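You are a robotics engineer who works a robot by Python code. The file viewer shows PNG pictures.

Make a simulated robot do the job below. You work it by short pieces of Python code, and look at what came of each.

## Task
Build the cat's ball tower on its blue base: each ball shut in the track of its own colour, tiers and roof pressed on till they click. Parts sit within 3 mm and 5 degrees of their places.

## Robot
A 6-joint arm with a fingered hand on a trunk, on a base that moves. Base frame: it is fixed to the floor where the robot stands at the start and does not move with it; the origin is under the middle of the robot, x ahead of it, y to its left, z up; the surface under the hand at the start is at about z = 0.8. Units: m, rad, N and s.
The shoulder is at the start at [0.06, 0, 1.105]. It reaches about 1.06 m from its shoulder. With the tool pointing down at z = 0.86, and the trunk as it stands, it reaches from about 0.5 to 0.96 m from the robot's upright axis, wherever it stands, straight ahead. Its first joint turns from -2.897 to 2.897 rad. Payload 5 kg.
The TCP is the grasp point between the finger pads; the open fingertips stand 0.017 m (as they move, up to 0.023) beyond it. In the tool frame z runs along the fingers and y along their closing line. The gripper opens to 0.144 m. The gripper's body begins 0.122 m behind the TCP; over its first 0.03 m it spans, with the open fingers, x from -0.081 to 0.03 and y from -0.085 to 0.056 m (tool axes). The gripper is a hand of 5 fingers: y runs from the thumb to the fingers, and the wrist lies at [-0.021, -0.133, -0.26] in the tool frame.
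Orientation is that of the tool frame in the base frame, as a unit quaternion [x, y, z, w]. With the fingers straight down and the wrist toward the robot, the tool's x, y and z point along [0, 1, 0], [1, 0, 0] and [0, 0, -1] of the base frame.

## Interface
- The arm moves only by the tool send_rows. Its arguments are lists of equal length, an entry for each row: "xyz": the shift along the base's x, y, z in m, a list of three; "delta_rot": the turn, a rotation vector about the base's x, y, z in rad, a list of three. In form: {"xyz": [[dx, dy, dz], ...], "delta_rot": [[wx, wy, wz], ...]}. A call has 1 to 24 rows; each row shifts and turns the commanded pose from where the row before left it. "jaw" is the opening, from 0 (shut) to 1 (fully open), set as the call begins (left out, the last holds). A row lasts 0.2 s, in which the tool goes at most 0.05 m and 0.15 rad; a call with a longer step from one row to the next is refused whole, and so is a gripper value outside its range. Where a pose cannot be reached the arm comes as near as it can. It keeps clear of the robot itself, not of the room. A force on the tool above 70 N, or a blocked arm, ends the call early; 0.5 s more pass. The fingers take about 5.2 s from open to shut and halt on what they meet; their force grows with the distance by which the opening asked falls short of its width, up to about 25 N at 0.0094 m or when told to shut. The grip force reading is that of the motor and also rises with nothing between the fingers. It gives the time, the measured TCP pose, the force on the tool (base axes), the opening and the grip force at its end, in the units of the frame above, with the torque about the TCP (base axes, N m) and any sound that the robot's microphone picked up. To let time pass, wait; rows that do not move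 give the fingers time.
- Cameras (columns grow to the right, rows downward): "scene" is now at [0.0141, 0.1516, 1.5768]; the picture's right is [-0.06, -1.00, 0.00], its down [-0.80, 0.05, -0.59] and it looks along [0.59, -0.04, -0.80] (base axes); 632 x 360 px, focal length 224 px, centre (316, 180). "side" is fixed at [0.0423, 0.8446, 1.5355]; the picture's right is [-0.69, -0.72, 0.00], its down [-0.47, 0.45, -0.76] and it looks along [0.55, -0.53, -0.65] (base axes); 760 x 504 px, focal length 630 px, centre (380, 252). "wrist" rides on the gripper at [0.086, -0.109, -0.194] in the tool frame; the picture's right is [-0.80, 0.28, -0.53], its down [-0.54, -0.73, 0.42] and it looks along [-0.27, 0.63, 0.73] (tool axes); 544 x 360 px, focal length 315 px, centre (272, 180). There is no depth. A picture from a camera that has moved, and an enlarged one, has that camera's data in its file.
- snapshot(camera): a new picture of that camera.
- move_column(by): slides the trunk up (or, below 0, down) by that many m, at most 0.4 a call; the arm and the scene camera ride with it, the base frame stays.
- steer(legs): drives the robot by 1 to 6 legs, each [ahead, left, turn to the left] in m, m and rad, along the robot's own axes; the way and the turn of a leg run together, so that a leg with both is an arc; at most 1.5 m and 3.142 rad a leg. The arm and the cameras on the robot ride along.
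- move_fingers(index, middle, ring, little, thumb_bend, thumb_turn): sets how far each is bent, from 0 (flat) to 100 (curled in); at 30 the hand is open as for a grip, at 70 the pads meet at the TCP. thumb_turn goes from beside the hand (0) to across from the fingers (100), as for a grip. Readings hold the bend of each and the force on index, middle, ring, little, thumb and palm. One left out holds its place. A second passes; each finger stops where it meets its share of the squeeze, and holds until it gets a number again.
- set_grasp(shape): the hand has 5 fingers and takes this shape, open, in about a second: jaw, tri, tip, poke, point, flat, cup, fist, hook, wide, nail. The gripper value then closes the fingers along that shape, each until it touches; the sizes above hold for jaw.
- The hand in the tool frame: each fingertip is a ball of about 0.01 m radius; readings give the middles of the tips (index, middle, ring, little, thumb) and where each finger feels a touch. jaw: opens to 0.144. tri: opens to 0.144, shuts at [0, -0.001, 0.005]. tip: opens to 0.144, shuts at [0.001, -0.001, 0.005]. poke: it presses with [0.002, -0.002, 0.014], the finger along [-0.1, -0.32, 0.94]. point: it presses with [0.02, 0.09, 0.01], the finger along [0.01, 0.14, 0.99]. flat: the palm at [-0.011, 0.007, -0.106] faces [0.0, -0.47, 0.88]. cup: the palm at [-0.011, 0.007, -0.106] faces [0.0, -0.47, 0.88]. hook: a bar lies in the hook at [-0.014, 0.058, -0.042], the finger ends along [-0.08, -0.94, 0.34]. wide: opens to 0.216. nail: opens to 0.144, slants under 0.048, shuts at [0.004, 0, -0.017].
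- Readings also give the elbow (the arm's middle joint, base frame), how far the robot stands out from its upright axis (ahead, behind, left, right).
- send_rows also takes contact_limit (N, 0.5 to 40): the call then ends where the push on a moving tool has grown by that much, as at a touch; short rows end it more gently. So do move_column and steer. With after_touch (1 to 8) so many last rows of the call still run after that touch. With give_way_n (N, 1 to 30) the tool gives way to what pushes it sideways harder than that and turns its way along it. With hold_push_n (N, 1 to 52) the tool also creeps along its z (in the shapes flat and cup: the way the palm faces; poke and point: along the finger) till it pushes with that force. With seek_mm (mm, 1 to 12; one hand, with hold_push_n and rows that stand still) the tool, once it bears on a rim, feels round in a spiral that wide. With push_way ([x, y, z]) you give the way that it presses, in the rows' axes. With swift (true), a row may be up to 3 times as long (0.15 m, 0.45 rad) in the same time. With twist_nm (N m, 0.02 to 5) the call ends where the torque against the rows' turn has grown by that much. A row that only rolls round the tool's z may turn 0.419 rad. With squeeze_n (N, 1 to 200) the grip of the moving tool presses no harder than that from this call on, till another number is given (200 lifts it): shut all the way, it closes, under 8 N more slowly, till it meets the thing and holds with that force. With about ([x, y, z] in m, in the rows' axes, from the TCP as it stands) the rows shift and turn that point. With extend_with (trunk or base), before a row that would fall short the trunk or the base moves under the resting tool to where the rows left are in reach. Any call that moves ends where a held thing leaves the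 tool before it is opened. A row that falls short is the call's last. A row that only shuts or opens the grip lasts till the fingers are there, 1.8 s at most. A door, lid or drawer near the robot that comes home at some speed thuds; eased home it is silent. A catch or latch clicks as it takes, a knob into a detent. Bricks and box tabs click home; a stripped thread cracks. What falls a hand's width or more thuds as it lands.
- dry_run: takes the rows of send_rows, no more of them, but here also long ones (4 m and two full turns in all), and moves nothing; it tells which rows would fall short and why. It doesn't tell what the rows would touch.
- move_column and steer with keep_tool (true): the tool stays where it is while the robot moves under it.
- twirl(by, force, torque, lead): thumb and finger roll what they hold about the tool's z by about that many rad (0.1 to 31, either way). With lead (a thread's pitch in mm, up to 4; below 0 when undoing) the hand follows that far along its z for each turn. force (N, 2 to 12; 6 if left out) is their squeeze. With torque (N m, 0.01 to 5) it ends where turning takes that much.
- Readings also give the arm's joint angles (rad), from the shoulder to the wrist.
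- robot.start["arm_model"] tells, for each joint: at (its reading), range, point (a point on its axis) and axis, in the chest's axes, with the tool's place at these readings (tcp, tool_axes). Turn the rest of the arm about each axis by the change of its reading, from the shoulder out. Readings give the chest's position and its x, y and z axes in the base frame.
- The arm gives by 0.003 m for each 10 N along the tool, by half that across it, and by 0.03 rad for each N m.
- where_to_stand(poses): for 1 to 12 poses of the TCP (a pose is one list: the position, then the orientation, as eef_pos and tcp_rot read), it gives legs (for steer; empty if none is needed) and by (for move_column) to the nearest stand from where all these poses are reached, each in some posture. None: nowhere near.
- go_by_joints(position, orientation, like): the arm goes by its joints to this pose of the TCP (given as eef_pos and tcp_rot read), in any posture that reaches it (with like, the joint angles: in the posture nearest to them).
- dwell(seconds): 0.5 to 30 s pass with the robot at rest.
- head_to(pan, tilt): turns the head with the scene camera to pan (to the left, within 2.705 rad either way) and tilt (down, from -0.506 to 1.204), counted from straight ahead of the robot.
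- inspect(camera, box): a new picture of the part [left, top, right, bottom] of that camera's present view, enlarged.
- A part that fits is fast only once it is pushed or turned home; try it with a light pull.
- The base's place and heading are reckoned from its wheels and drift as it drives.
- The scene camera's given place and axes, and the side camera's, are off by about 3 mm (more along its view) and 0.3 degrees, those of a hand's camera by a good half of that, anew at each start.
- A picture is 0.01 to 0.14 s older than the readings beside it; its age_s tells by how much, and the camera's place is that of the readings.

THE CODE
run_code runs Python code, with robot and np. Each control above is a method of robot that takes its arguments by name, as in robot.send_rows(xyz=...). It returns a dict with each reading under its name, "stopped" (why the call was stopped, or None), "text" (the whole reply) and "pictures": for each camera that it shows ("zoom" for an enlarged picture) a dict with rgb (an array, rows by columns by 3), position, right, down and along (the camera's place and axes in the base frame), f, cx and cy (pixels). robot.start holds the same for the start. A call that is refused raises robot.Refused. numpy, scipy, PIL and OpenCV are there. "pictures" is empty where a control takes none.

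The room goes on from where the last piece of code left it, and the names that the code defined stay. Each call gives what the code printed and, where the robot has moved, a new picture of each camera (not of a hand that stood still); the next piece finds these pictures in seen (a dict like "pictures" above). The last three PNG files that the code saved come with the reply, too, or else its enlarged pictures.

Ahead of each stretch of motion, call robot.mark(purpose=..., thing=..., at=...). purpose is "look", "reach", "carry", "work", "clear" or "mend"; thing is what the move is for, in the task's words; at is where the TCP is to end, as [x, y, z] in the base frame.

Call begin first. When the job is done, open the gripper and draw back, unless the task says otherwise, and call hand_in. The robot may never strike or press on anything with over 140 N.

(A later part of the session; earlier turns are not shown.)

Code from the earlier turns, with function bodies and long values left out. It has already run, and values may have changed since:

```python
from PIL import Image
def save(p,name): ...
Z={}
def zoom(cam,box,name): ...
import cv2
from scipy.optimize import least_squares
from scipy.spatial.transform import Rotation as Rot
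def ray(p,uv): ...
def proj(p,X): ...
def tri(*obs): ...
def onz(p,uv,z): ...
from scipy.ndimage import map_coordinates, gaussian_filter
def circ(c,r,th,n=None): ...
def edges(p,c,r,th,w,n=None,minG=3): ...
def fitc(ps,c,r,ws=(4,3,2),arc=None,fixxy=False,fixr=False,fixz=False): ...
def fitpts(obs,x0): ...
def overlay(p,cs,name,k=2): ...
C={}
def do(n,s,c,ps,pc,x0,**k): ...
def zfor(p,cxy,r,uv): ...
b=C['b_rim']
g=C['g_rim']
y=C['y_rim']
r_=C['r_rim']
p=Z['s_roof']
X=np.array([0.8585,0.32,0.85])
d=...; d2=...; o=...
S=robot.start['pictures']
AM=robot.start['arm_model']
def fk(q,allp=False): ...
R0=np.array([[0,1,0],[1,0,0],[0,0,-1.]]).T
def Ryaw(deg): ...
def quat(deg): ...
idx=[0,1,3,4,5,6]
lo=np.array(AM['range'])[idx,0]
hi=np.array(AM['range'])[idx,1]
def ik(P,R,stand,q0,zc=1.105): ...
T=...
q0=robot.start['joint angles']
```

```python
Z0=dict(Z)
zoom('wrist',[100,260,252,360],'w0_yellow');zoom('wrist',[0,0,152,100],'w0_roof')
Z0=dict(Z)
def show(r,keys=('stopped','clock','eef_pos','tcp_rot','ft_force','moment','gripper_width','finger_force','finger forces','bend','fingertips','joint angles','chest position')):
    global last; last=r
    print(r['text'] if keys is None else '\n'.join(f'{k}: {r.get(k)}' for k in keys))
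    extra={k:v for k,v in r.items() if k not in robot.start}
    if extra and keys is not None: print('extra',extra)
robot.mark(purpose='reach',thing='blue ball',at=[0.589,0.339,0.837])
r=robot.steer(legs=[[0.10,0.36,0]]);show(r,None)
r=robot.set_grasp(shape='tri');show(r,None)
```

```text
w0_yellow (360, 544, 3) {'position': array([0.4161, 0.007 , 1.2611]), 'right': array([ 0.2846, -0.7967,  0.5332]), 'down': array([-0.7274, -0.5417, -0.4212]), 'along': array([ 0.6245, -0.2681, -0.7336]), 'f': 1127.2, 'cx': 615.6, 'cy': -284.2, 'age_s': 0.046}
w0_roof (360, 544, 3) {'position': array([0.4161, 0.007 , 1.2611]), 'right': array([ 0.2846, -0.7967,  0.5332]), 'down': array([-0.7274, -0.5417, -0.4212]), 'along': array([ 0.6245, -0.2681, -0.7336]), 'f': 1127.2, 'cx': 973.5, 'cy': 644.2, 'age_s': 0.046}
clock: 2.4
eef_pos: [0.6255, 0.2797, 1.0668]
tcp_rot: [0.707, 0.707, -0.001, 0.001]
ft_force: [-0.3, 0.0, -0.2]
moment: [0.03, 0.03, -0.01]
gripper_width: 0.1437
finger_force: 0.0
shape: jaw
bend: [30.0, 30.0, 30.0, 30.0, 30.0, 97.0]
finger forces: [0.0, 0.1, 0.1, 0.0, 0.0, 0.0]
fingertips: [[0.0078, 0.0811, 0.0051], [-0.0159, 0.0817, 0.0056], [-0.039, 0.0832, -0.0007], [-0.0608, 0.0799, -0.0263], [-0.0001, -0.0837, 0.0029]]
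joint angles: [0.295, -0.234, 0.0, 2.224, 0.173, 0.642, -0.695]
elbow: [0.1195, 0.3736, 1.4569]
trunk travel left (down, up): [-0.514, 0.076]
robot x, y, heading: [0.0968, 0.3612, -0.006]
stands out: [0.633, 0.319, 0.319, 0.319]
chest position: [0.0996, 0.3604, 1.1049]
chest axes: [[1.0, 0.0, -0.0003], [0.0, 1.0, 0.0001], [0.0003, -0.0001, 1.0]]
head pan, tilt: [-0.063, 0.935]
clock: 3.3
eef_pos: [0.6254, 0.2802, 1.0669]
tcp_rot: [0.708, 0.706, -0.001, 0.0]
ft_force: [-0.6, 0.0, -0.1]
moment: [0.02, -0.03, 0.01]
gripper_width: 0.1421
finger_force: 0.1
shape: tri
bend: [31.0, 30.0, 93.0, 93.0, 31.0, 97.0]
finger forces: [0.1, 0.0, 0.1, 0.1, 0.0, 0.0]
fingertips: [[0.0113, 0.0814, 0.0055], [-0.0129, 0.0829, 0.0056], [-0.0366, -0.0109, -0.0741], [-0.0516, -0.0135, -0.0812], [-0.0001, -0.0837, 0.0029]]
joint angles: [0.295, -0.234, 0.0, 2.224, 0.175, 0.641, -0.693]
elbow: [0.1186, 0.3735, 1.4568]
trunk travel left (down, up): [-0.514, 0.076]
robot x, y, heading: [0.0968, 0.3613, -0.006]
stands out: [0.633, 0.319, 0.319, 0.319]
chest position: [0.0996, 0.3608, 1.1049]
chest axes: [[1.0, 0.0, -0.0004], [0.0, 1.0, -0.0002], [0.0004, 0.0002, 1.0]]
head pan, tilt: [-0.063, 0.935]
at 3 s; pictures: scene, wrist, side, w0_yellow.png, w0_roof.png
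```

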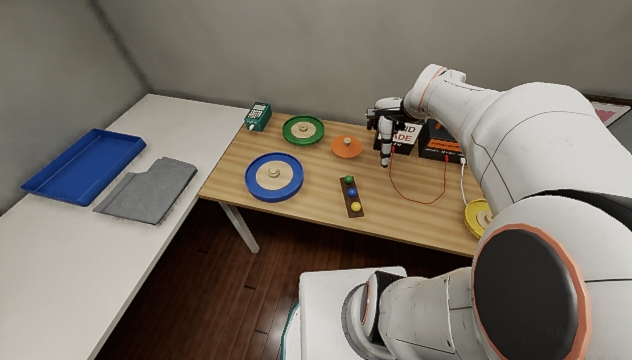

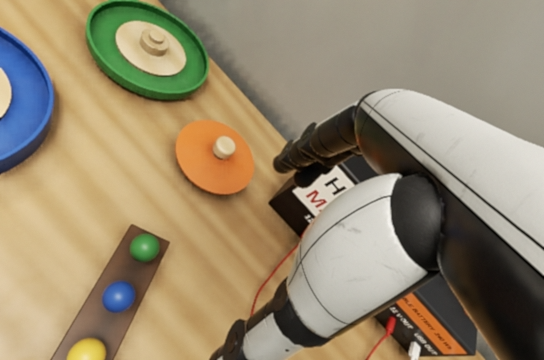

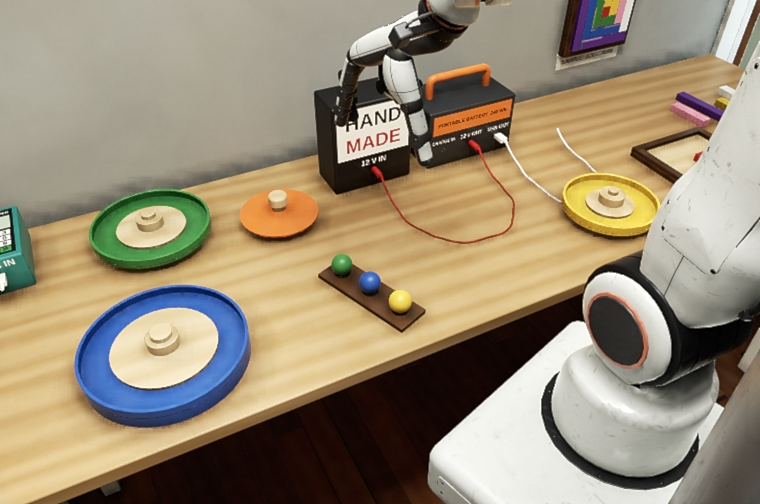

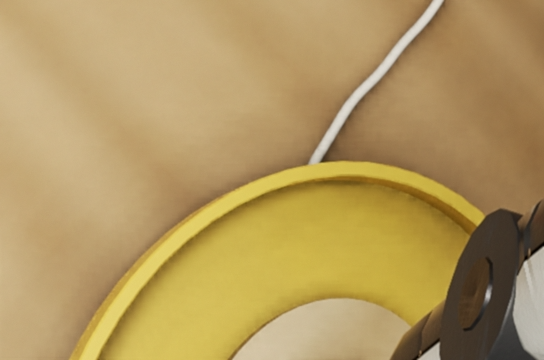

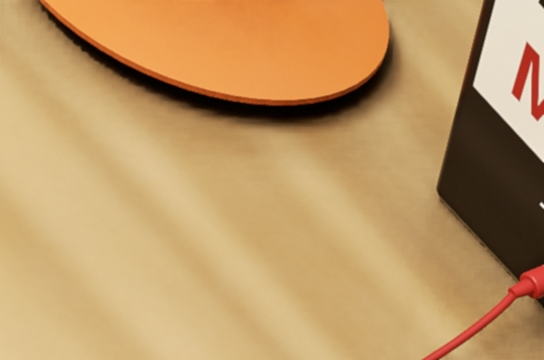

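```python
def zat(cam,X,rad,name,sv=True):
    p=robot.snapshot(camera=cam)['pictures'][cam];H,W=p['rgb'].shape[:2]
    uv=proj(p,X)[0];z=(np.array(X)-p['position'])@p['along'];h=max(rad*p['f']/z,H/12);h=min(h,H/2);w=h*W/H
    u=np.clip(uv[0],w,W-w);v=np.clip(uv[1],h,H-h)
    box=[int(round(u-w)),int(round(v-h)),int(round(u+w)),int(round(v+h))]
    q=robot.inspect(camera=cam,box=box)['pictures']['zoom'];q['cam']=cam;Z[name]=q
    if sv: save(q,name+'.png')
    return q
BALL={'g':np.array([0.6533,0.3436,0.8377]),'b':np.array([0.5894,0.339,0.837]),'y':np.array([0.525,0.3349,0.8368])}
zat('scene',C['b_rim'][:3],.125,'c1_blue',0);zat('scene',[.92,.43,.84],.15,'c1_green',0);zat('scene',BALL['b'],.1,'c1_balls',0);zat('scene',C['y_rim'][:3],.1,'c1_yellow',0)
zat('wrist',C['g_rim'][:3],.11,'w1_green',0);zat('wrist',C['r_rim'][:3],.08,'w1_roof',0);zat('wrist',BALL['b'],.1,'w1_balls',0);zat('wrist',C['b_rim'][:3],.12,'w1_blue',0)
def ovl(p,cs=(),balls=(),rb=.0176):
    im=p['rgb'].copy()
    for c in cs:
        for q in proj(p,circ(c[:3],c[3],np.linspace(0,2*np.pi,60))):
            if abs(q).max()<5000: cv2.circle(im,(int(q[0]),int(q[1])),0,(255,0,0),-1)
    for b in balls:
        for q in proj(p,sil(p,b,rb,np.linspace(0,2*np.pi,40))):
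            if abs(q).max()<5000: cv2.circle(im,(int(q[0]),int(q[1])),0,(255,0,0),-1)
    return im
def sil(p,c,r,th):
    v=np.array(c)-p['position'];d=np.linalg.norm(v);v=v/d;a=np.cross(v,p['down']);a/=np.linalg.norm(a);b=np.cross(v,a)
    return np.array(c)-v*r*r/d+r*np.sqrt(1-r*r/d/d)*(np.cos(th)[:,None]*a+np.sin(th)[:,None]*b)
def grid(ims,name,nc=2):
    H=max(i.shape[0] for i in ims);W=max(i.shape[1] for i in ims);nr=(len(ims)+nc-1)//nc
    G=np.zeros((H*nr,W*nc,3),np.uint8)
    for k,i in enumerate(ims):G[k//nc*H:k//nc*H+i.shape[0],k%nc*W:k%nc*W+i.shape[1]]=i
    Image.fromarray(G).save(name)
grid([ovl(Z[n],C.values(),BALL.values()) for n in['c1_blue','c1_green','c1_balls','c1_yellow']],'o1.png')
grid([ovl(Z[n],C.values(),BALL.values()) for n in['w1_blue','w1_green','w1_balls','w1_roof','w0_yellow','w0_roof']],'o2.png')
for n in ['c1_blue','c1_green','w1_green','w1_balls']: print({k:v for k,v in Z[n].items() if k not in('rgb','_f')})
```

```text
{'position': array([0.1135, 0.5123, 1.5768]), 'right': array([-0.0621, -0.9981,  0.0002]), 'down': array([-0.8032,  0.0498, -0.5937]), 'along': array([ 0.5925, -0.037 , -0.8047]), 'f': 1335.8, 'cx': 560.5, 'cy': 221.7, 'age_s': 0.045, 'cam': 'scene'}
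{'position': array([0.1135, 0.5123, 1.5768]), 'right': array([-0.0621, -0.9981,  0.0002]), 'down': array([-0.8032,  0.0498, -0.5937]), 'along': array([ 0.5925, -0.037 , -0.8047]), 'f': 1280.2, 'cx': 276.0, 'cy': 434.3, 'age_s': 0.045, 'cam': 'scene'}
{'position': array([0.5156, 0.3667, 1.2604]), 'right': array([ 0.2831, -0.7969,  0.5335]), 'down': array([-0.7271, -0.5411, -0.4225]), 'along': array([ 0.6254, -0.2684, -0.7327]), 'f': 907.1, 'cx': 623.4, 'cy': 518.4, 'age_s': 0.054, 'cam': 'wrist'}
{'position': array([0.5156, 0.3667, 1.2604]), 'right': array([ 0.2831, -0.7969,  0.5335]), 'down': array([-0.7271, -0.5411, -0.4225]), 'along': array([ 0.6254, -0.2684, -0.7327]), 'f': 654.0, 'cx': 564.8, 'cy': -13.7, 'age_s': 0.054, 'cam': 'wrist'}
at 3 s; pictures: o1.png, o2.png
```

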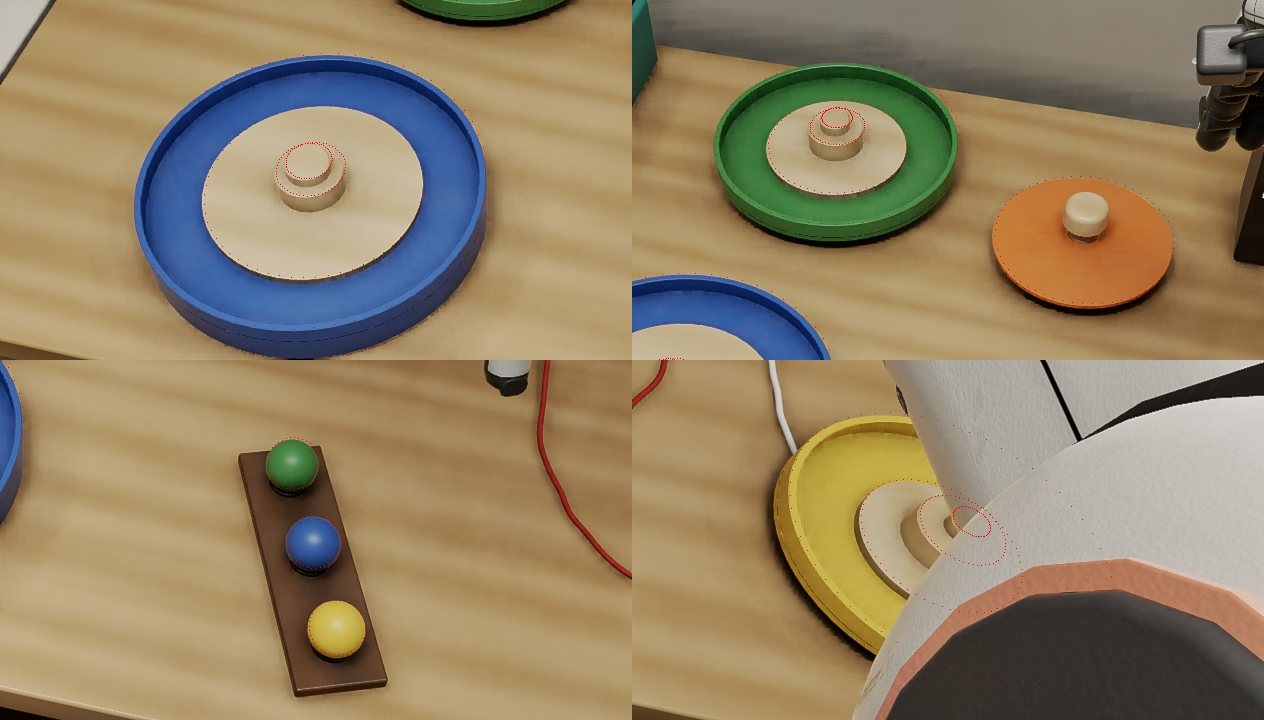

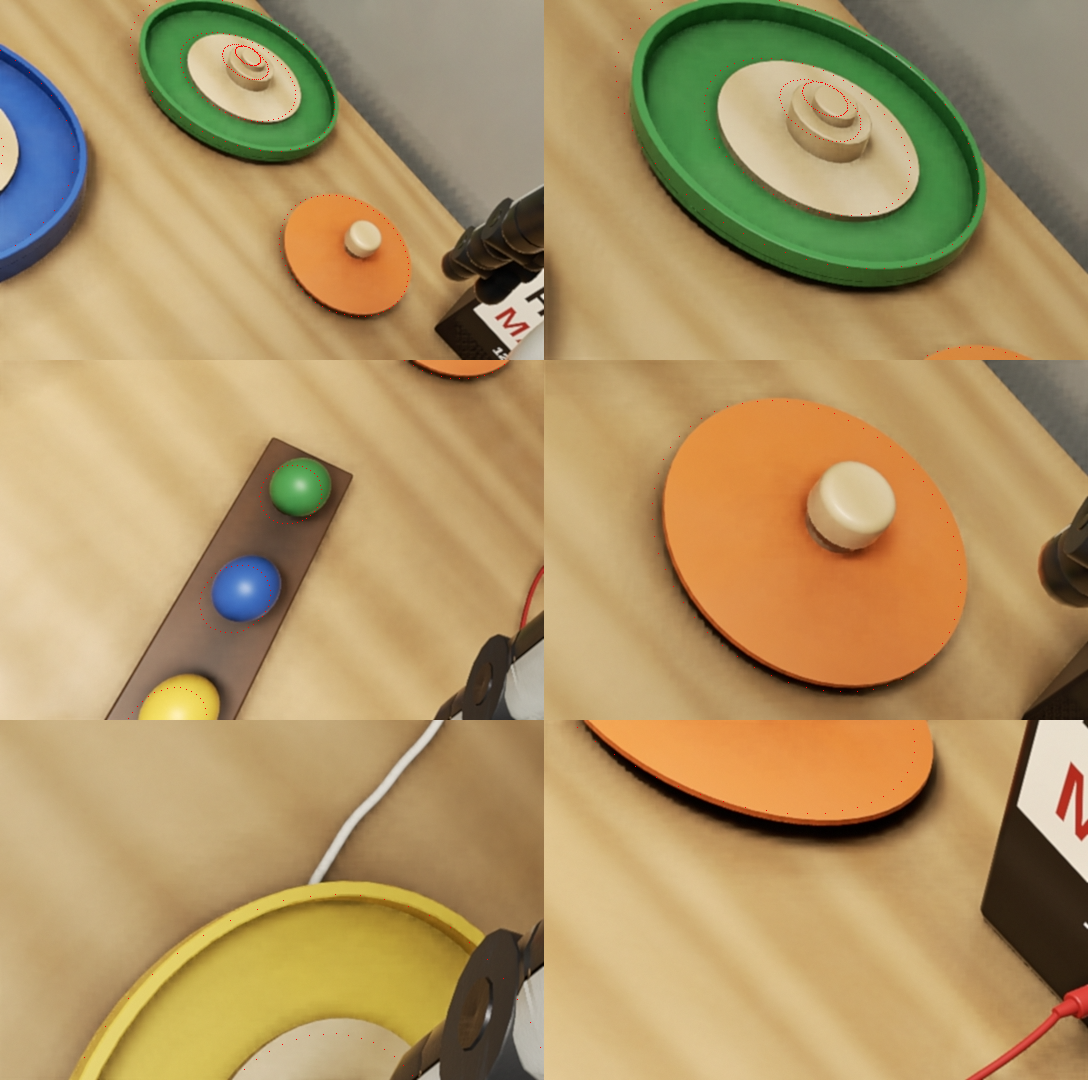

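```python
def edgesF(p,F,th,w,minG=4):
    im=p.get('_f')
    if im is None: im=p['_f']=np.stack([gaussian_filter(p['rgb'][...,k].astype(float),0.8) for k in range(3)],-1)
    uv=proj(p,F(th));t=proj(p,F(th+1e-3))-uv;t/=np.linalg.norm(t,axis=1)[:,None];nn=np.stack([t[:,1],-t[:,0]],-1)
    s=np.arange(-w,w+.01,.25);pts=uv[:,None]+s[None,:,None]*nn[:,None]
    v=np.stack([map_coordinates(im[...,k],[pts[...,1]-.5,pts[...,0]-.5],order=1,mode='nearest') for k in range(3)],-1)
    g=gaussian_filter(np.linalg.norm(np.gradient(v,axis=1),axis=-1)*4,(0,1.5));i=g.argmax(1);G=g.max(1);H,W=im.shape[:2]
    e=pts[np.arange(len(th)),i]
    ok=(G>minG)&(i>0)&(i<len(s)-1)&(e[:,0]>3)&(e[:,0]<W-3)&(e[:,1]>3)&(e[:,1]<H-3)
    return th[ok],e[ok],nn[ok]
def coarse(p,F,R=18):
    edgesF(p,F,np.array([0.]),1);im=p['_f'];H,W=im.shape[:2]
    th=np.linspace(0,2*np.pi,150,endpoint=False);uv=proj(p,F(th));t=proj(p,F(th+1e-3))-uv;t/=np.linalg.norm(t,axis=1)[:,None];nn=np.stack([t[:,1],-t[:,0]],-1)
    D=np.array([(a,b) for a in range(-R,R+1) for b in range(-R,R+1)]);P=uv[None]+D[:,None]
    def sm(P): return np.stack([map_coordinates(im[...,k],[P[...,1]-.5,P[...,0]-.5],order=1,mode='nearest') for k in range(3)],-1)
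    g=np.linalg.norm(sm(P+1.5*nn)-sm(P-1.5*nn),axis=-1)*((P[...,0]>0)&(P[...,0]<W)&(P[...,1]>0)&(P[...,1]<H))
    return D[np.minimum(g,80).sum(1).argmax()]
def observe(p,kind,c,r,R=18):
    c=np.array(c,float)
    mk=lambda c:(lambda th:circ(c,r,th)) if kind=='c' else (lambda th:sil(p,c,r,th))
    if R: d=coarse(p,mk(c),R);c=onz(p,proj(p,c)[0]+d,c[2])
    c0=c.copy();TH=np.linspace(0,2*np.pi,120,endpoint=False)
    for w in(3.5,2.5,2):
        th,e,nn=edgesF(p,mk(c),TH,w)
        s=least_squares(lambda x:np.r_[np.sum((proj(p,mk(x)(th))-e)*nn,1),(x-c0)/.01],c,loss='cauchy',f_scale=.5,x_scale=1e-3);c=s.x
    ok=abs(s.fun[:-3])<.9
    return e[ok],c
FE={'b_disc':('B','hb',0.,'rbd'),'b_rim':('B','hb','drim','rbr'),'g_disc':('G','ht',0.,'rgd'),'g_rim':('G','ht','drim','rgr'),'y_disc':('Y','ht',0.,'ryd'),'y_rim':('Y','ht','drim','ryr'),'r_rim':('R','hr',0.,'rr'),
    'gball':('gb','hball',0.,'rball'),'bball':('bb','hball',0.,'rball'),'yball':('yb','hball',0.,'rball')}
OBS=[]
def addobs(name,view,feats,R=18,guess=None):
    p=Z[name];im=p['rgb'].copy()
    for f in feats:
        if guess: c,r=guess(f)
        else: c,r=(BALL[f[0]],.0176) if 'ball' in f else (C[f][:3],C[f][3])
        e,c=observe(p,'s' if 'ball' in f else 'c',c,r,R);OBS.append((name,view,f,e));print(name,f,len(e),c)
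        for q in e: cv2.circle(im,(int(q[0]),int(q[1])),1,(255,0,255),-1)
    return im
bl=['gball','bball','yball']
ims=[addobs(*a) for a in [('s_blue','side',['b_disc','b_rim'],0),('s_green','side',['g_disc','g_rim'],0),('s_yellow','side',['y_disc','y_rim'],0),('s_roof','side',['r_rim'],0),('s_balls','side',bl,0),
 ('c_blue','scene0',['b_disc','b_rim'],0),('c_green','scene0',['g_disc','g_rim','r_rim'],0),('c_yellow','scene0',['y_disc','y_rim'],0),('c_balls','scene0',bl,0)]]
ims=[addobs(*a) for a in [('c1_blue','scene1',['b_disc','b_rim'],4),('c1_green','scene1',['g_disc','g_rim','r_rim'],4),('c1_yellow','scene1',['y_disc'],4),('c1_balls','scene1',bl,4),
 ('w0_yellow','wrist0',['y_disc','y_rim'],20),('w0_roof','wrist0',['r_rim'],24),('w1_green','wrist1',['g_disc','g_rim']),('w1_roof','wrist1',['r_rim']),('w1_balls','wrist1',bl),('w1_blue','wrist1',['b_disc'],10)]]
grid(ims,'o1.png',3)
```

```text
s_blue b_disc 120 [0.6973 0.6475 0.8394]
s_blue b_rim 120 [0.6971 0.6476 0.8469]
s_green g_disc 120 [0.9764 0.5186 0.8329]
s_green g_rim 107 [0.9765 0.5186 0.8401]
s_yellow y_disc 102 [ 0.44   -0.1481  0.8294]
s_yellow y_rim 117 [ 0.4401 -0.1486  0.8365]
s_roof r_rim 120 [0.8586 0.3206 0.8256]
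s_balls gball 108 [0.6472 0.349  0.8449]
s_balls bball 113 [0.5822 0.346  0.8464]
s_balls yball 120 [0.5175 0.343  0.848 ]
c_blue b_disc 120 [0.6925 0.645  0.8435]
c_blue b_rim 120 [0.6928 0.6453 0.8504]
c_green g_disc 120 [0.972  0.5173 0.8352]
c_green g_rim 112 [0.9735 0.5179 0.8415]
c_green r_rim 104 [0.854  0.3201 0.828 ]
c_yellow y_disc 120 [ 0.4385 -0.1488  0.8295]
c_yellow y_rim 119 [ 0.4393 -0.1492  0.8357]
c_balls gball 101 [0.6407 0.3397 0.8507]
c_balls bball 111 [0.5757 0.3348 0.8533]
c_balls yball 120 [0.5116 0.3302 0.8545]
c1_blue b_disc 120 [0.694  0.6488 0.8415]
c1_blue b_rim 120 [0.6944 0.6489 0.8482]
c1_green g_disc 120 [0.9733 0.5207 0.8337]
c1_green g_rim 108 [0.975  0.5208 0.8395]
c1_green r_rim 95 [0.8542 0.3234 0.8271]
c1_yellow y_disc 61 [ 0.4378 -0.1455  0.8305]
c1_balls gball 115 [0.6439 0.3473 0.8481]
c1_balls bball 119 [0.5779 0.3439 0.8523]
c1_balls yball 120 [0.5156 0.3393 0.8507]
w0_yellow y_disc 31 [ 0.4462 -0.1511  0.8276]
w0_yellow y_rim 37 [ 0.4466 -0.1517  0.8325]
w0_roof r_rim 43 [0.8651 0.3151 0.8199]
w1_green g_disc 120 [0.9836 0.5146 0.8302]
w1_green g_rim 44 [0.9681 0.5107 0.8445]
w1_roof r_rim 120 [0.8657 0.3178 0.8226]
w1_balls gball 102 [0.6586 0.3413 0.8422]
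w1_balls bball 116 [0.5964 0.3366 0.8364]
w1_balls yball 63 [0.532  0.333  0.8404]
w1_blue b_disc 19 [0.7016 0.64   0.8428]
at 3 s; pictures: o1.png
```

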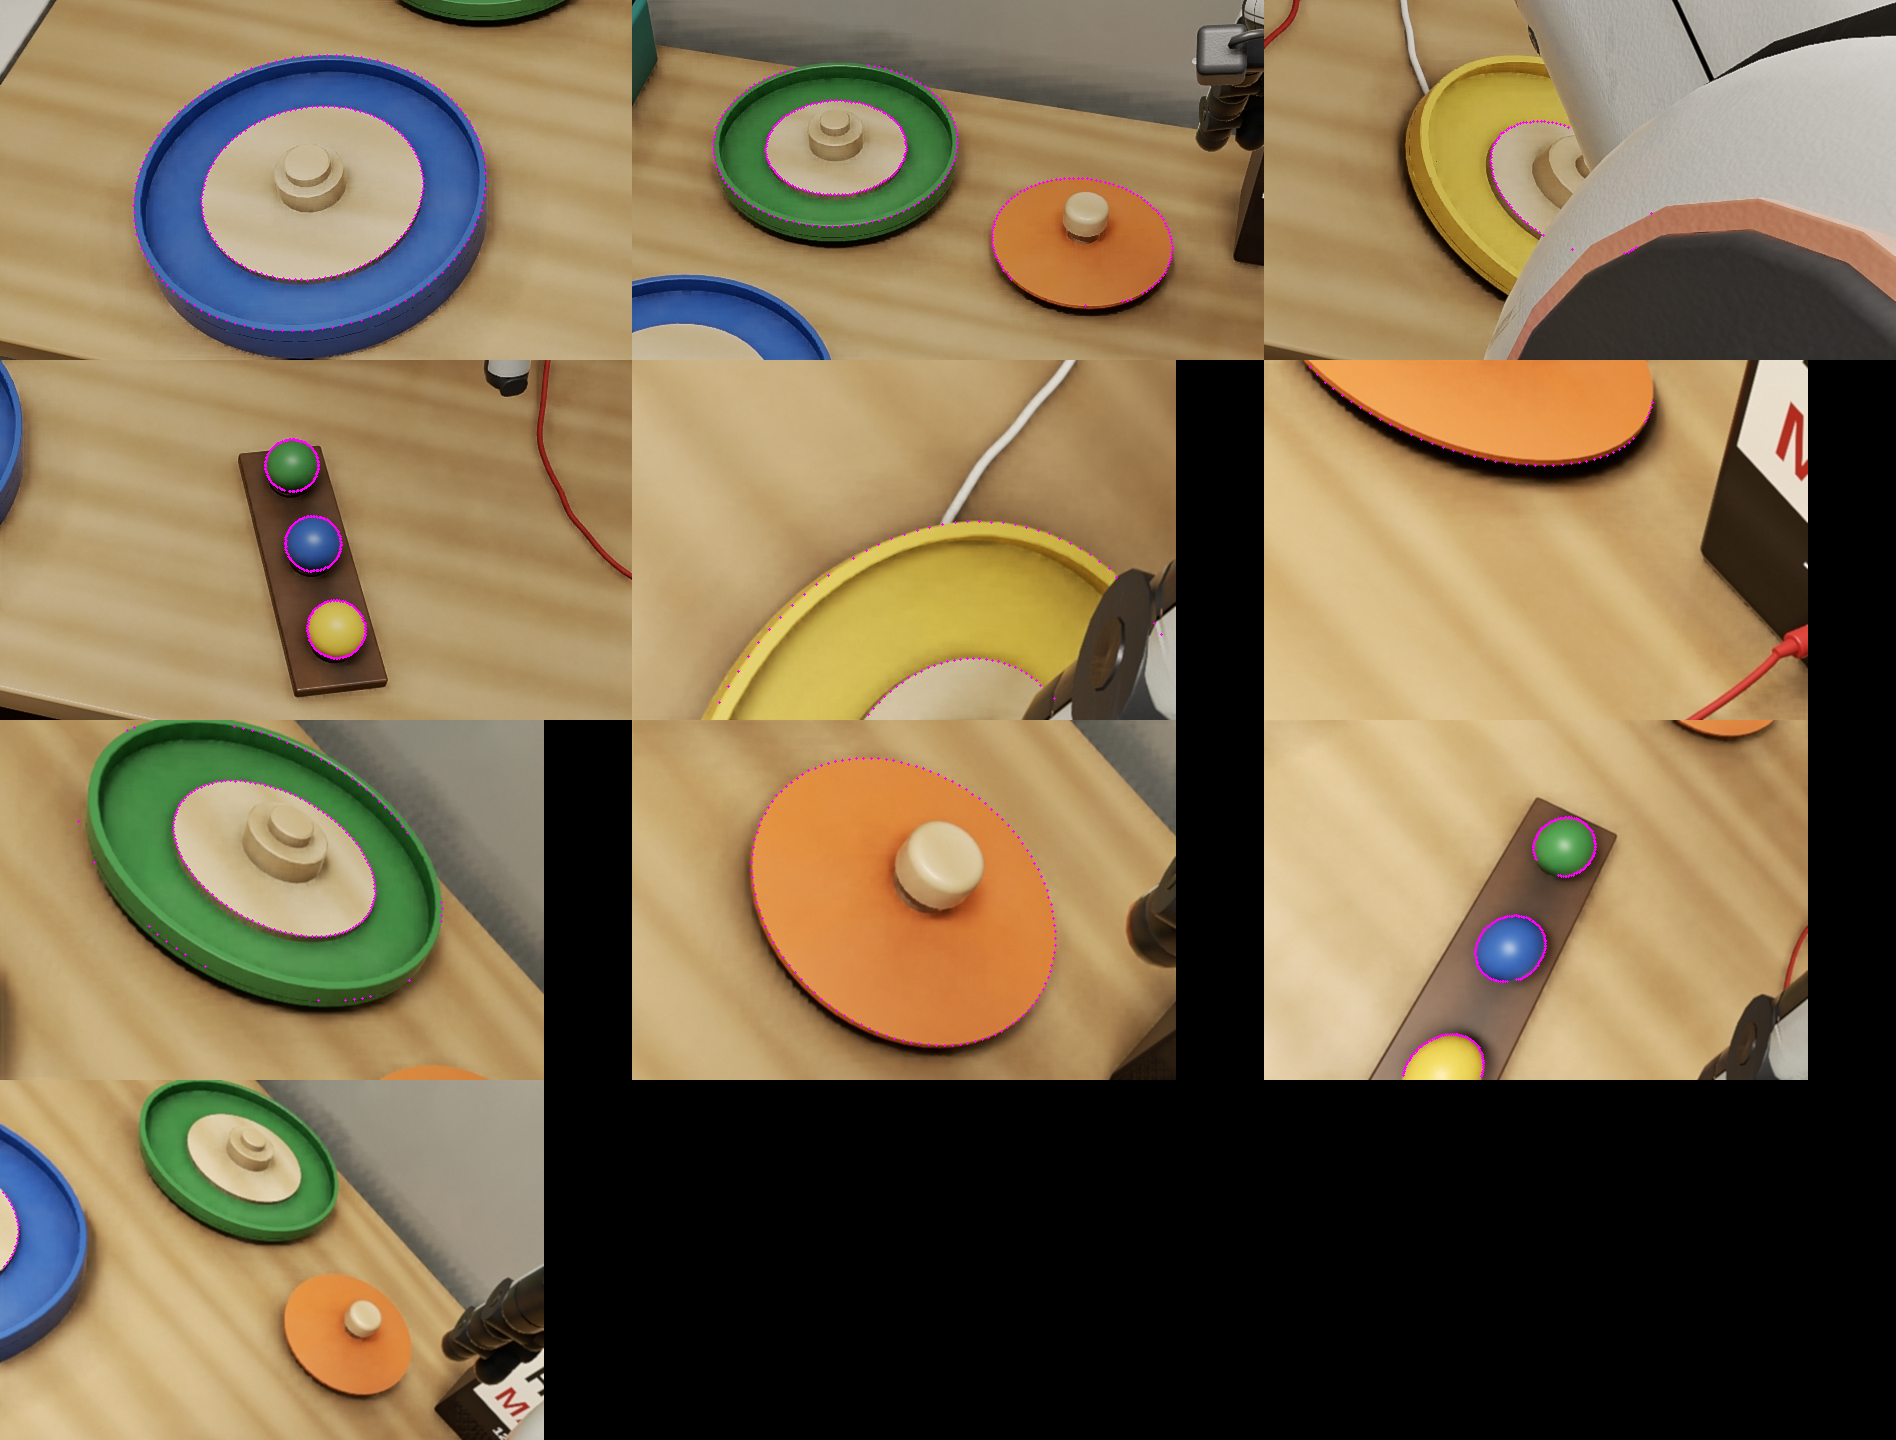

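```python
OBS=[o for o in OBS if not (o[0]=='w1_green' and o[2]=='g_rim') and o[0]!='w0_roof']
PAR={'side':np.zeros(6),'scene':np.zeros(6),'wrist':np.zeros(6),'drive':np.zeros(3),'B':C['b_disc'][:2].copy(),'G':C['g_disc'][:2].copy(),'Y':C['y_disc'][:2].copy(),'R':C['r_rim'][:2].copy(),
 'gb':BALL['g'][:2].copy(),'bb':BALL['b'][:2].copy(),'yb':BALL['y'][:2].copy(),'hb':[.84],'ht':[.83],'hr':[.825],'hball':[.837],'drim':[.0075],'rbd':[.0764],'rbr':[.1208],'rgd':[.0606],'rgr':[.105],'ryd':[.0448],'ryr':[.0896],'rr':[.0735],'rball':[.0178]}
PRI={'side':[.003,.003,.005]+[.005]*3,'scene':[.003,.003,.005]+[.005]*3,'wrist':[.0017,.0017,.003]+[.003]*3,'drive':[.004,.004,.004]}
def corr(p,view,P=None):
    P=P or PAR;cam=view.rstrip('0123456789')
    M=np.array([p['right'],p['down'],p['along']]).T;e=np.array(P[cam])+np.array(P.get('v_'+view,np.zeros(6)))
    pos=p['position']+M@e[:3];M=M@Rot.from_rotvec(e[3:]).as_matrix()
    if view in('side','scene0','wrist0'):
        d=P['drive'];Rz=Rot.from_euler('z',d[2]).as_matrix();c=np.array([.1,.36,0]);pos=Rz@(pos-c)+c+[d[0],d[1],0];M=Rz@M
    q=dict(p);q.update(position=pos,right=M[:,0],down=M[:,1],along=M[:,2]);return q
def feat(f,P=None):
    P=P or PAR;a,h,d,r=FE[f];return np.array([*P[a][:2],P[h][0]+(P[d][0] if isinstance(d,str) else d)]),P[r][0]
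EXTRA=[]
def obsres(o,P):
    name,view,f,e=o;p=corr(Z[name],view,P);c,r=feat(f,P)
    d=p['along']+np.outer((e[:,0]-p['cx'])/p['f'],p['right'])+np.outer((e[:,1]-p['cy'])/p['f'],p['down']);d/=np.linalg.norm(d,axis=1)[:,None];o=p['position']
    if 'ball' in f: return np.linalg.norm(np.cross(d,c-o),axis=1)-r
    X=o+d*((c[2]-o[2])/d[:,2])[:,None];return np.linalg.norm(X[:,:2]-c[:2],axis=1)-r
def bundle(verbose=True):
    global PAR
    for o in OBS:
        v=o[1]
        if v!='side' and 'v_'+v not in PAR:
            PAR['v_'+v]=np.zeros(6);PRI['v_'+v]=[.0005]*3+[.0015]*3 if v[0]=='w' else [.0003]*3+[.0003]*3
    ks=list(PAR);ns=np.cumsum([0]+[len(PAR[k]) for k in ks]);un=lambda x:{k:x[ns[i]:ns[i+1]] for i,k in enumerate(ks)}
    def res(x):
        P=un(x);return np.concatenate([obsres(o,P)/.001 for o in OBS]+[np.array(P[k])/PRI[k] for k in PRI]+[np.atleast_1d(f(P)) for f in EXTRA])
    s=least_squares(res,np.concatenate([PAR[k] for k in ks]),x_scale=1e-3);PAR=un(s.x);sd=un(np.sqrt(np.diag(np.linalg.pinv(s.jac.T@s.jac))))
    if verbose:
        print('cost',s.cost)
        for k in ks:
            if verbose==True or k in verbose: print(k,PAR[k],'+-',sd[k])
bundle()
print([(o[0],o[2],round(float(np.sqrt(np.mean(obsres(o,PAR)**2))*1000),2)) for o in OBS])
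```

```text
cost 51.302475356992815
side [-0.0012 -0.0016  0.0001 -0.0023 -0.001  -0.0021] +- [0.0022 0.0019 0.0034 0.0006 0.0016 0.0013]
scene [-0.0008 -0.0008  0.0045  0.0015  0.0035 -0.0012] +- [0.0016 0.0015 0.0026 0.0006 0.0013 0.0017]
wrist [-0.0001  0.001  -0.0015 -0.0006 -0.0015 -0.0018] +- [0.0015 0.0014 0.0024 0.0017 0.0018 0.0018]
drive [-0.0006 -0.0003 -0.    ] +- [0.0009 0.0016 0.0005]
B [0.7042 0.6473] +- [0.0023 0.0017]
G [0.9863 0.5177] +- [0.0033 0.002 ]
Y [ 0.4441 -0.1532] +- [0.0024 0.0033]
R [0.8661 0.3183] +- [0.0029 0.002 ]
gb [0.6595 0.341 ] +- [0.0023 0.0018]
bb [0.5946 0.3366] +- [0.0021 0.0018]
yb [0.5297 0.3324] +- [0.002  0.0018]
hb [0.8314] +- [0.003]
ht [0.8242] +- [0.003]
hr [0.8181] +- [0.003]
hball [0.8307] +- [0.003]
drim [0.0074] +- [0.0001]
rbd [0.0772] +- [0.0003]
rbr [0.1219] +- [0.0005]
rgd [0.0612] +- [0.0003]
rgr [0.106] +- [0.0005]
ryd [0.0451] +- [0.0002]
ryr [0.0901] +- [0.0004]
rr [0.0741] +- [0.0003]
rball [0.018] +- [0.0001]
v_scene0 [-0.  0. -0. -0. -0. -0.] +- [0.0003 0.0003 0.0003 0.0003 0.0003 0.0003]
v_scene1 [ 0. -0.  0.  0.  0.  0.] +- [0.0003 0.0003 0.0003 0.0003 0.0003 0.0003]
v_wrist0 [ 0.0002  0.      0.0001  0.0001  0.0006 -0.0003] +- [0.0005 0.0005 0.0005 0.0013 0.0013 0.0014]
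v_wrist1 [-0.0002  0.0001 -0.0001 -0.0002 -0.001  -0.0001] +- [0.0005 0.0005 0.0005 0.0012 0.0013 0.0013]
[('s_blue', 'b_disc', 0.11), ('s_blue', 'b_rim', 0.12), ('s_green', 'g_disc', 0.12), ('s_green', 'g_rim', 0.14), ('s_yellow', 'y_disc', 0.12), ('s_yellow', 'y_rim', 0.15), ('s_roof', 'r_rim', 0.15), ('s_balls', 'gball', 0.11), ('s_balls', 'bball', 0.1), ('s_balls', 'yball', 0.08), ('c_blue', 'b_disc', 0.13), ('c_blue', 'b_rim', 0.15), ('c_green', 'g_disc', 0.17), ('c_green', 'g_rim', 0.27), ('c_green', 'r_rim', 0.22), ('c_yellow', 'y_disc', 0.12), ('c_yellow', 'y_rim', 0.16), ('c_balls', 'gball', 0.18), ('c_balls', 'bball', 0.17), ('c_balls', 'yball', 0.14), ('c1_blue', 'b_disc', 0.13), ('c1_blue', 'b_rim', 0.16), ('c1_green', 'g_disc', 0.16), ('c1_green', 'g_rim', 0.25), ('c1_green', 'r_rim', 0.27), ('c1_yellow', 'y_disc', 0.14), ('c1_balls', 'gball', 0.16), ('c1_balls', 'bball', 0.14), ('c1_balls', 'yball', 0.1), ('w0_yellow', 'y_disc', 0.08), ('w0_yellow', 'y_rim', 0.12), ('w1_green', 'g_disc', 0.14), ('w1_roof', 'r_rim', 0.1), ('w1_balls', 'gball', 0.19), ('w1_balls', 'bball', 0.24), ('w1_balls', 'yball', 0.13), ('w1_blue', 'b_disc', 0.17)]
at 3 s; pictures: none, as the robot has not moved
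```

```python
from scipy.interpolate import BSpline
def cur(): return np.array(last['eef_pos']),Rot.from_quat(last['tcp_rot'])
def plan(pts,R=None,v=.042,w=.125,nmin=2):
    p0,r0=cur();cp=np.array([p0]+[np.array(p,float) for p in pts]);k=min(2,len(cp)-1)
    t=np.r_[[0]*k,np.linspace(0,1,len(cp)-k+1),[1]*k];X=BSpline(t,cp,k)(np.linspace(0,1,600));s=np.r_[0,np.cumsum(np.linalg.norm(np.diff(X,axis=0),axis=1))]
    rv=np.zeros(3) if R is None else (Rot.from_matrix(R)*r0.inv()).as_rotvec()
    for n in range(nmin,60):
        i=np.arange(n)+.5;vel=np.minimum(1,np.minimum(i,n-i)/2.5+.05);vel/=vel.sum()
        if vel.max()*s[-1]<=v and vel.max()*np.linalg.norm(rv)<=w:break
    u=np.r_[0,np.cumsum(vel)];P=np.stack([np.interp(u*s[-1],s,X[:,j]) for j in range(3)],-1)
    return dict(xyz=np.diff(P,axis=0).tolist(),delta_rot=np.outer(vel,rv).tolist()),P
def go(pts,R=None,v=.042,w=.125,nmin=2,**k):
    rows,P=plan(pts,R,v,w,nmin);r=robot.send_rows(**rows,**k);show(r);return r
def still(n=1,**k):
    r=robot.send_rows(xyz=[[0,0,0]]*n,delta_rot=[[0,0,0]]*n,**k);show(r);return r
bb=feat('bball')[0]
rows,P=plan([[bb[0],bb[1],.97],[bb[0],bb[1],.885]],Ryaw(62))
d=robot.dry_run(**rows);print(d['text'],len(P))
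```

```text
every row is in reach
fingertips at the last pose, as now bent (base frame): [[0.621, 0.414, 0.88], [0.644, 0.403, 0.879], [0.62, 0.31, 0.959], [0.634, 0.301, 0.966], [0.555, 0.264, 0.882]] 12
at 3 s; pictures: scene, wrist, side
```

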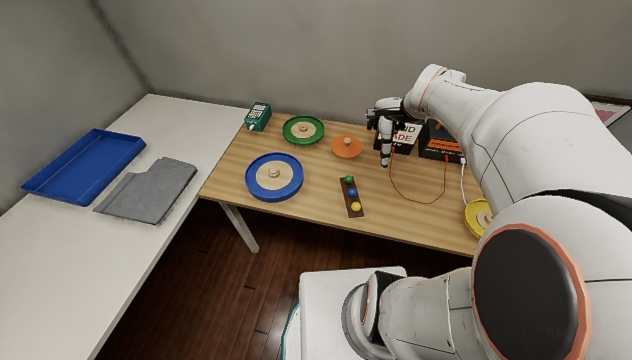

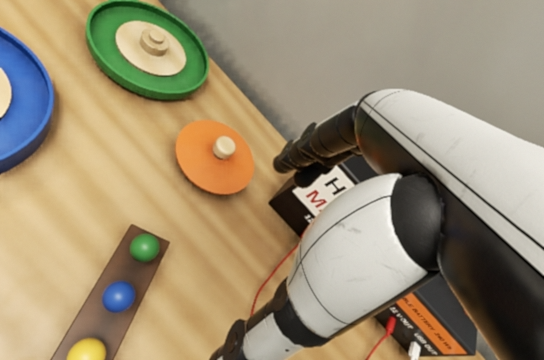

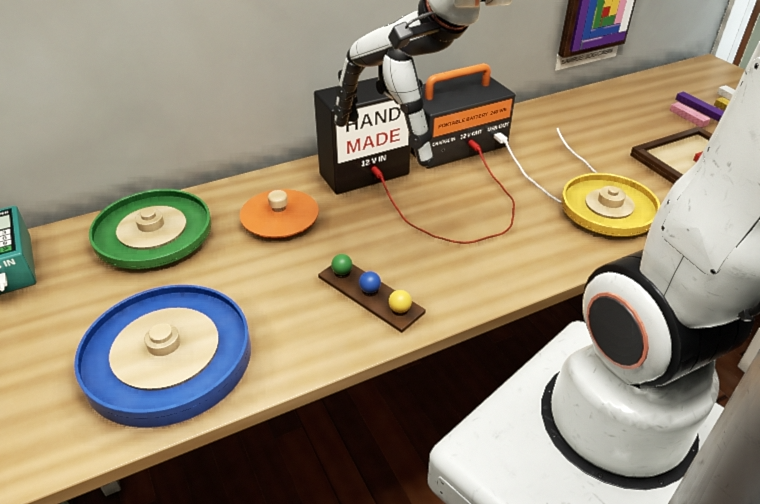

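```python
robot.mark(purpose='reach',thing='blue ball',at=[float(bb[0]),float(bb[1]),0.841])
r=go([[bb[0],bb[1],.97],[bb[0],bb[1],.885]],Ryaw(62),jaw=0.37)
```

```text
stopped: None
clock: 6.0
eef_pos: [0.5952, 0.3371, 0.8846]
tcp_rot: [0.242, 0.97, -0.001, 0.001]
ft_force: [0.0, 0.1, 0.6]
moment: [0.02, 0.01, 0.02]
gripper_width: 0.0535
finger_force: 0.1
finger forces: [0.0, 0.0, 0.0, 0.0, 0.0, 0.0]
bend: [55.0, 55.0, 95.0, 96.0, 55.0, 100.0]
fingertips: [[0.0117, 0.0364, 0.0058], [-0.0116, 0.037, 0.006], [-0.0348, -0.0097, -0.0788], [-0.0507, -0.0116, -0.0891], [-0.0006, -0.0384, 0.0037]]
joint angles: [0.37, 0.257, 0.0, 2.197, 0.661, 0.988, -2.407]
chest position: [0.1001, 0.3607, 1.1049]
extra {"joints allow a turn about the tool's z of": [1.047, -0.873]}
at 6 s; pictures: scene, wrist, side
```

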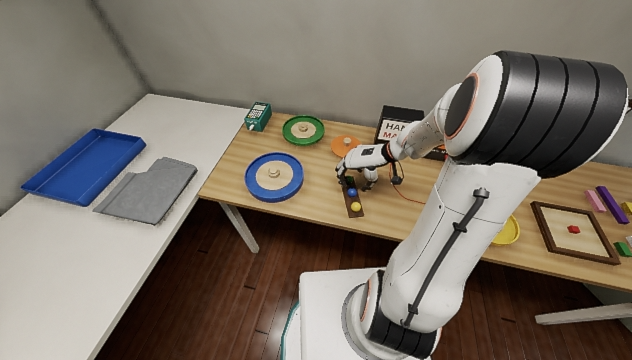

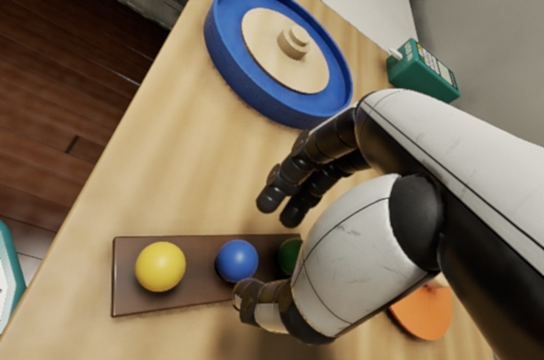

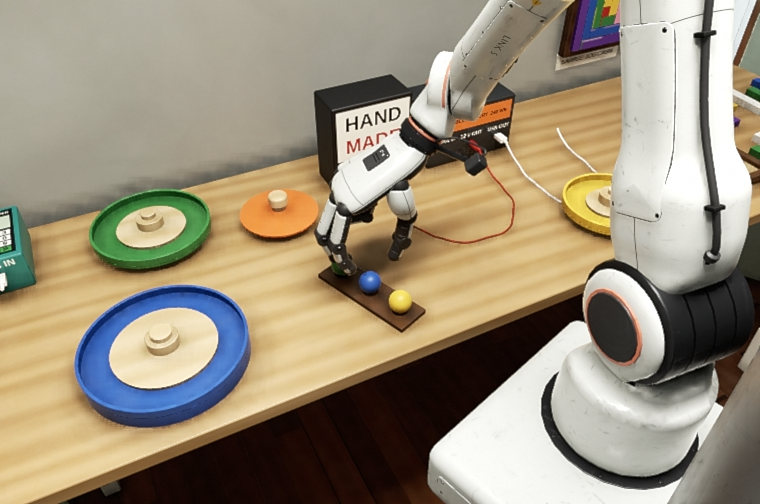

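```python
zat('wrist',(feat('bball')[0]+feat('yball')[0])/2,.05,'w2_balls',0);zat('wrist',feat('b_disc')[0],.09,'w2_blue',0)
ims=[addobs('w2_balls','wrist2',['bball','yball'],15,feat),addobs('w2_blue','wrist2',['b_disc'],15,feat)]
bundle()
def tips(r=None):
    r=r or last;return np.array(r['eef_pos'])+Rot.from_quat(r['tcp_rot']).apply(np.array(r['fingertips']))
tp=tips()[[0,1,4]]
for cam,v in[('side','side'),('scene','scene9'),('wrist','wrist2')]:
    ims.append(ovl(corr(zat(cam,tp.mean(0),.06,'t',0),v),balls=tp,rb=.01))
grid(ims,'o1.png',2)
```

```text
w2_balls bball 99 [0.5977 0.3392 0.8319]
w2_balls yball 120 [0.5332 0.3352 0.8309]
w2_blue b_disc 115 [0.7077 0.6487 0.8331]
cost 55.25247411630662
side [-0.0014 -0.0015  0.0006 -0.0023 -0.0016 -0.0025] +- [0.002  0.0017 0.003  0.0006 0.0014 0.0012]
scene [-0.0022 -0.0012  0.0055  0.0016  0.0031 -0.0019] +- [0.0011 0.0012 0.0023 0.0006 0.0012 0.0015]
wrist [-0.0012 -0.0004 -0.002  -0.0007 -0.0026 -0.0022] +- [0.001  0.001  0.0014 0.0014 0.0015 0.0016]
drive [ 0.      0.0004 -0.    ] +- [0.0008 0.0012 0.0005]
B [0.7041 0.6487] +- [0.0011 0.0013]
G [0.9857 0.5196] +- [0.0016 0.0013]
Y [ 0.445  -0.1504] +- [0.0012 0.0016]
R [0.8659 0.3205] +- [0.0013 0.001 ]
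gb [0.6597 0.3431] +- [0.0008 0.0008]
bb [0.5949 0.3386] +- [0.0008 0.0007]
yb [0.5301 0.3343] +- [0.0007 0.0007]
hb [0.8323] +- [0.002]
ht [0.8252] +- [0.0021]
hr [0.8191] +- [0.0021]
hball [0.8317] +- [0.002]
drim [0.0074] +- [0.0001]
rbd [0.0771] +- [0.0002]
rbr [0.1217] +- [0.0004]
rgd [0.0611] +- [0.0002]
rgr [0.1058] +- [0.0003]
ryd [0.045] +- [0.0001]
ryr [0.0899] +- [0.0003]
rr [0.074] +- [0.0002]
rball [0.018] +- [0.0001]
v_scene0 [-0.0001  0.0001 -0.     -0.     -0.     -0.    ] +- [0.0003 0.0003 0.0003 0.0003 0.0003 0.0003]
v_scene1 [ 0.     -0.0001  0.      0.      0.      0.    ] +- [0.0003 0.0003 0.0003 0.0003 0.0003 0.0003]
v_wrist0 [ 0.0002 -0.      0.0001  0.0003  0.0008 -0.0004] +- [0.0005 0.0005 0.0005 0.0013 0.0013 0.0014]
v_wrist1 [-0.0002 -0.     -0.      0.     -0.0005 -0.0002] +- [0.0004 0.0005 0.0004 0.0011 0.0011 0.0011]
v_wrist2 [-0.0001 -0.     -0.0001 -0.0005 -0.001   0.0001] +- [0.0005 0.0005 0.0005 0.0011 0.0012 0.0012]
at 6 s; pictures: o1.png
```

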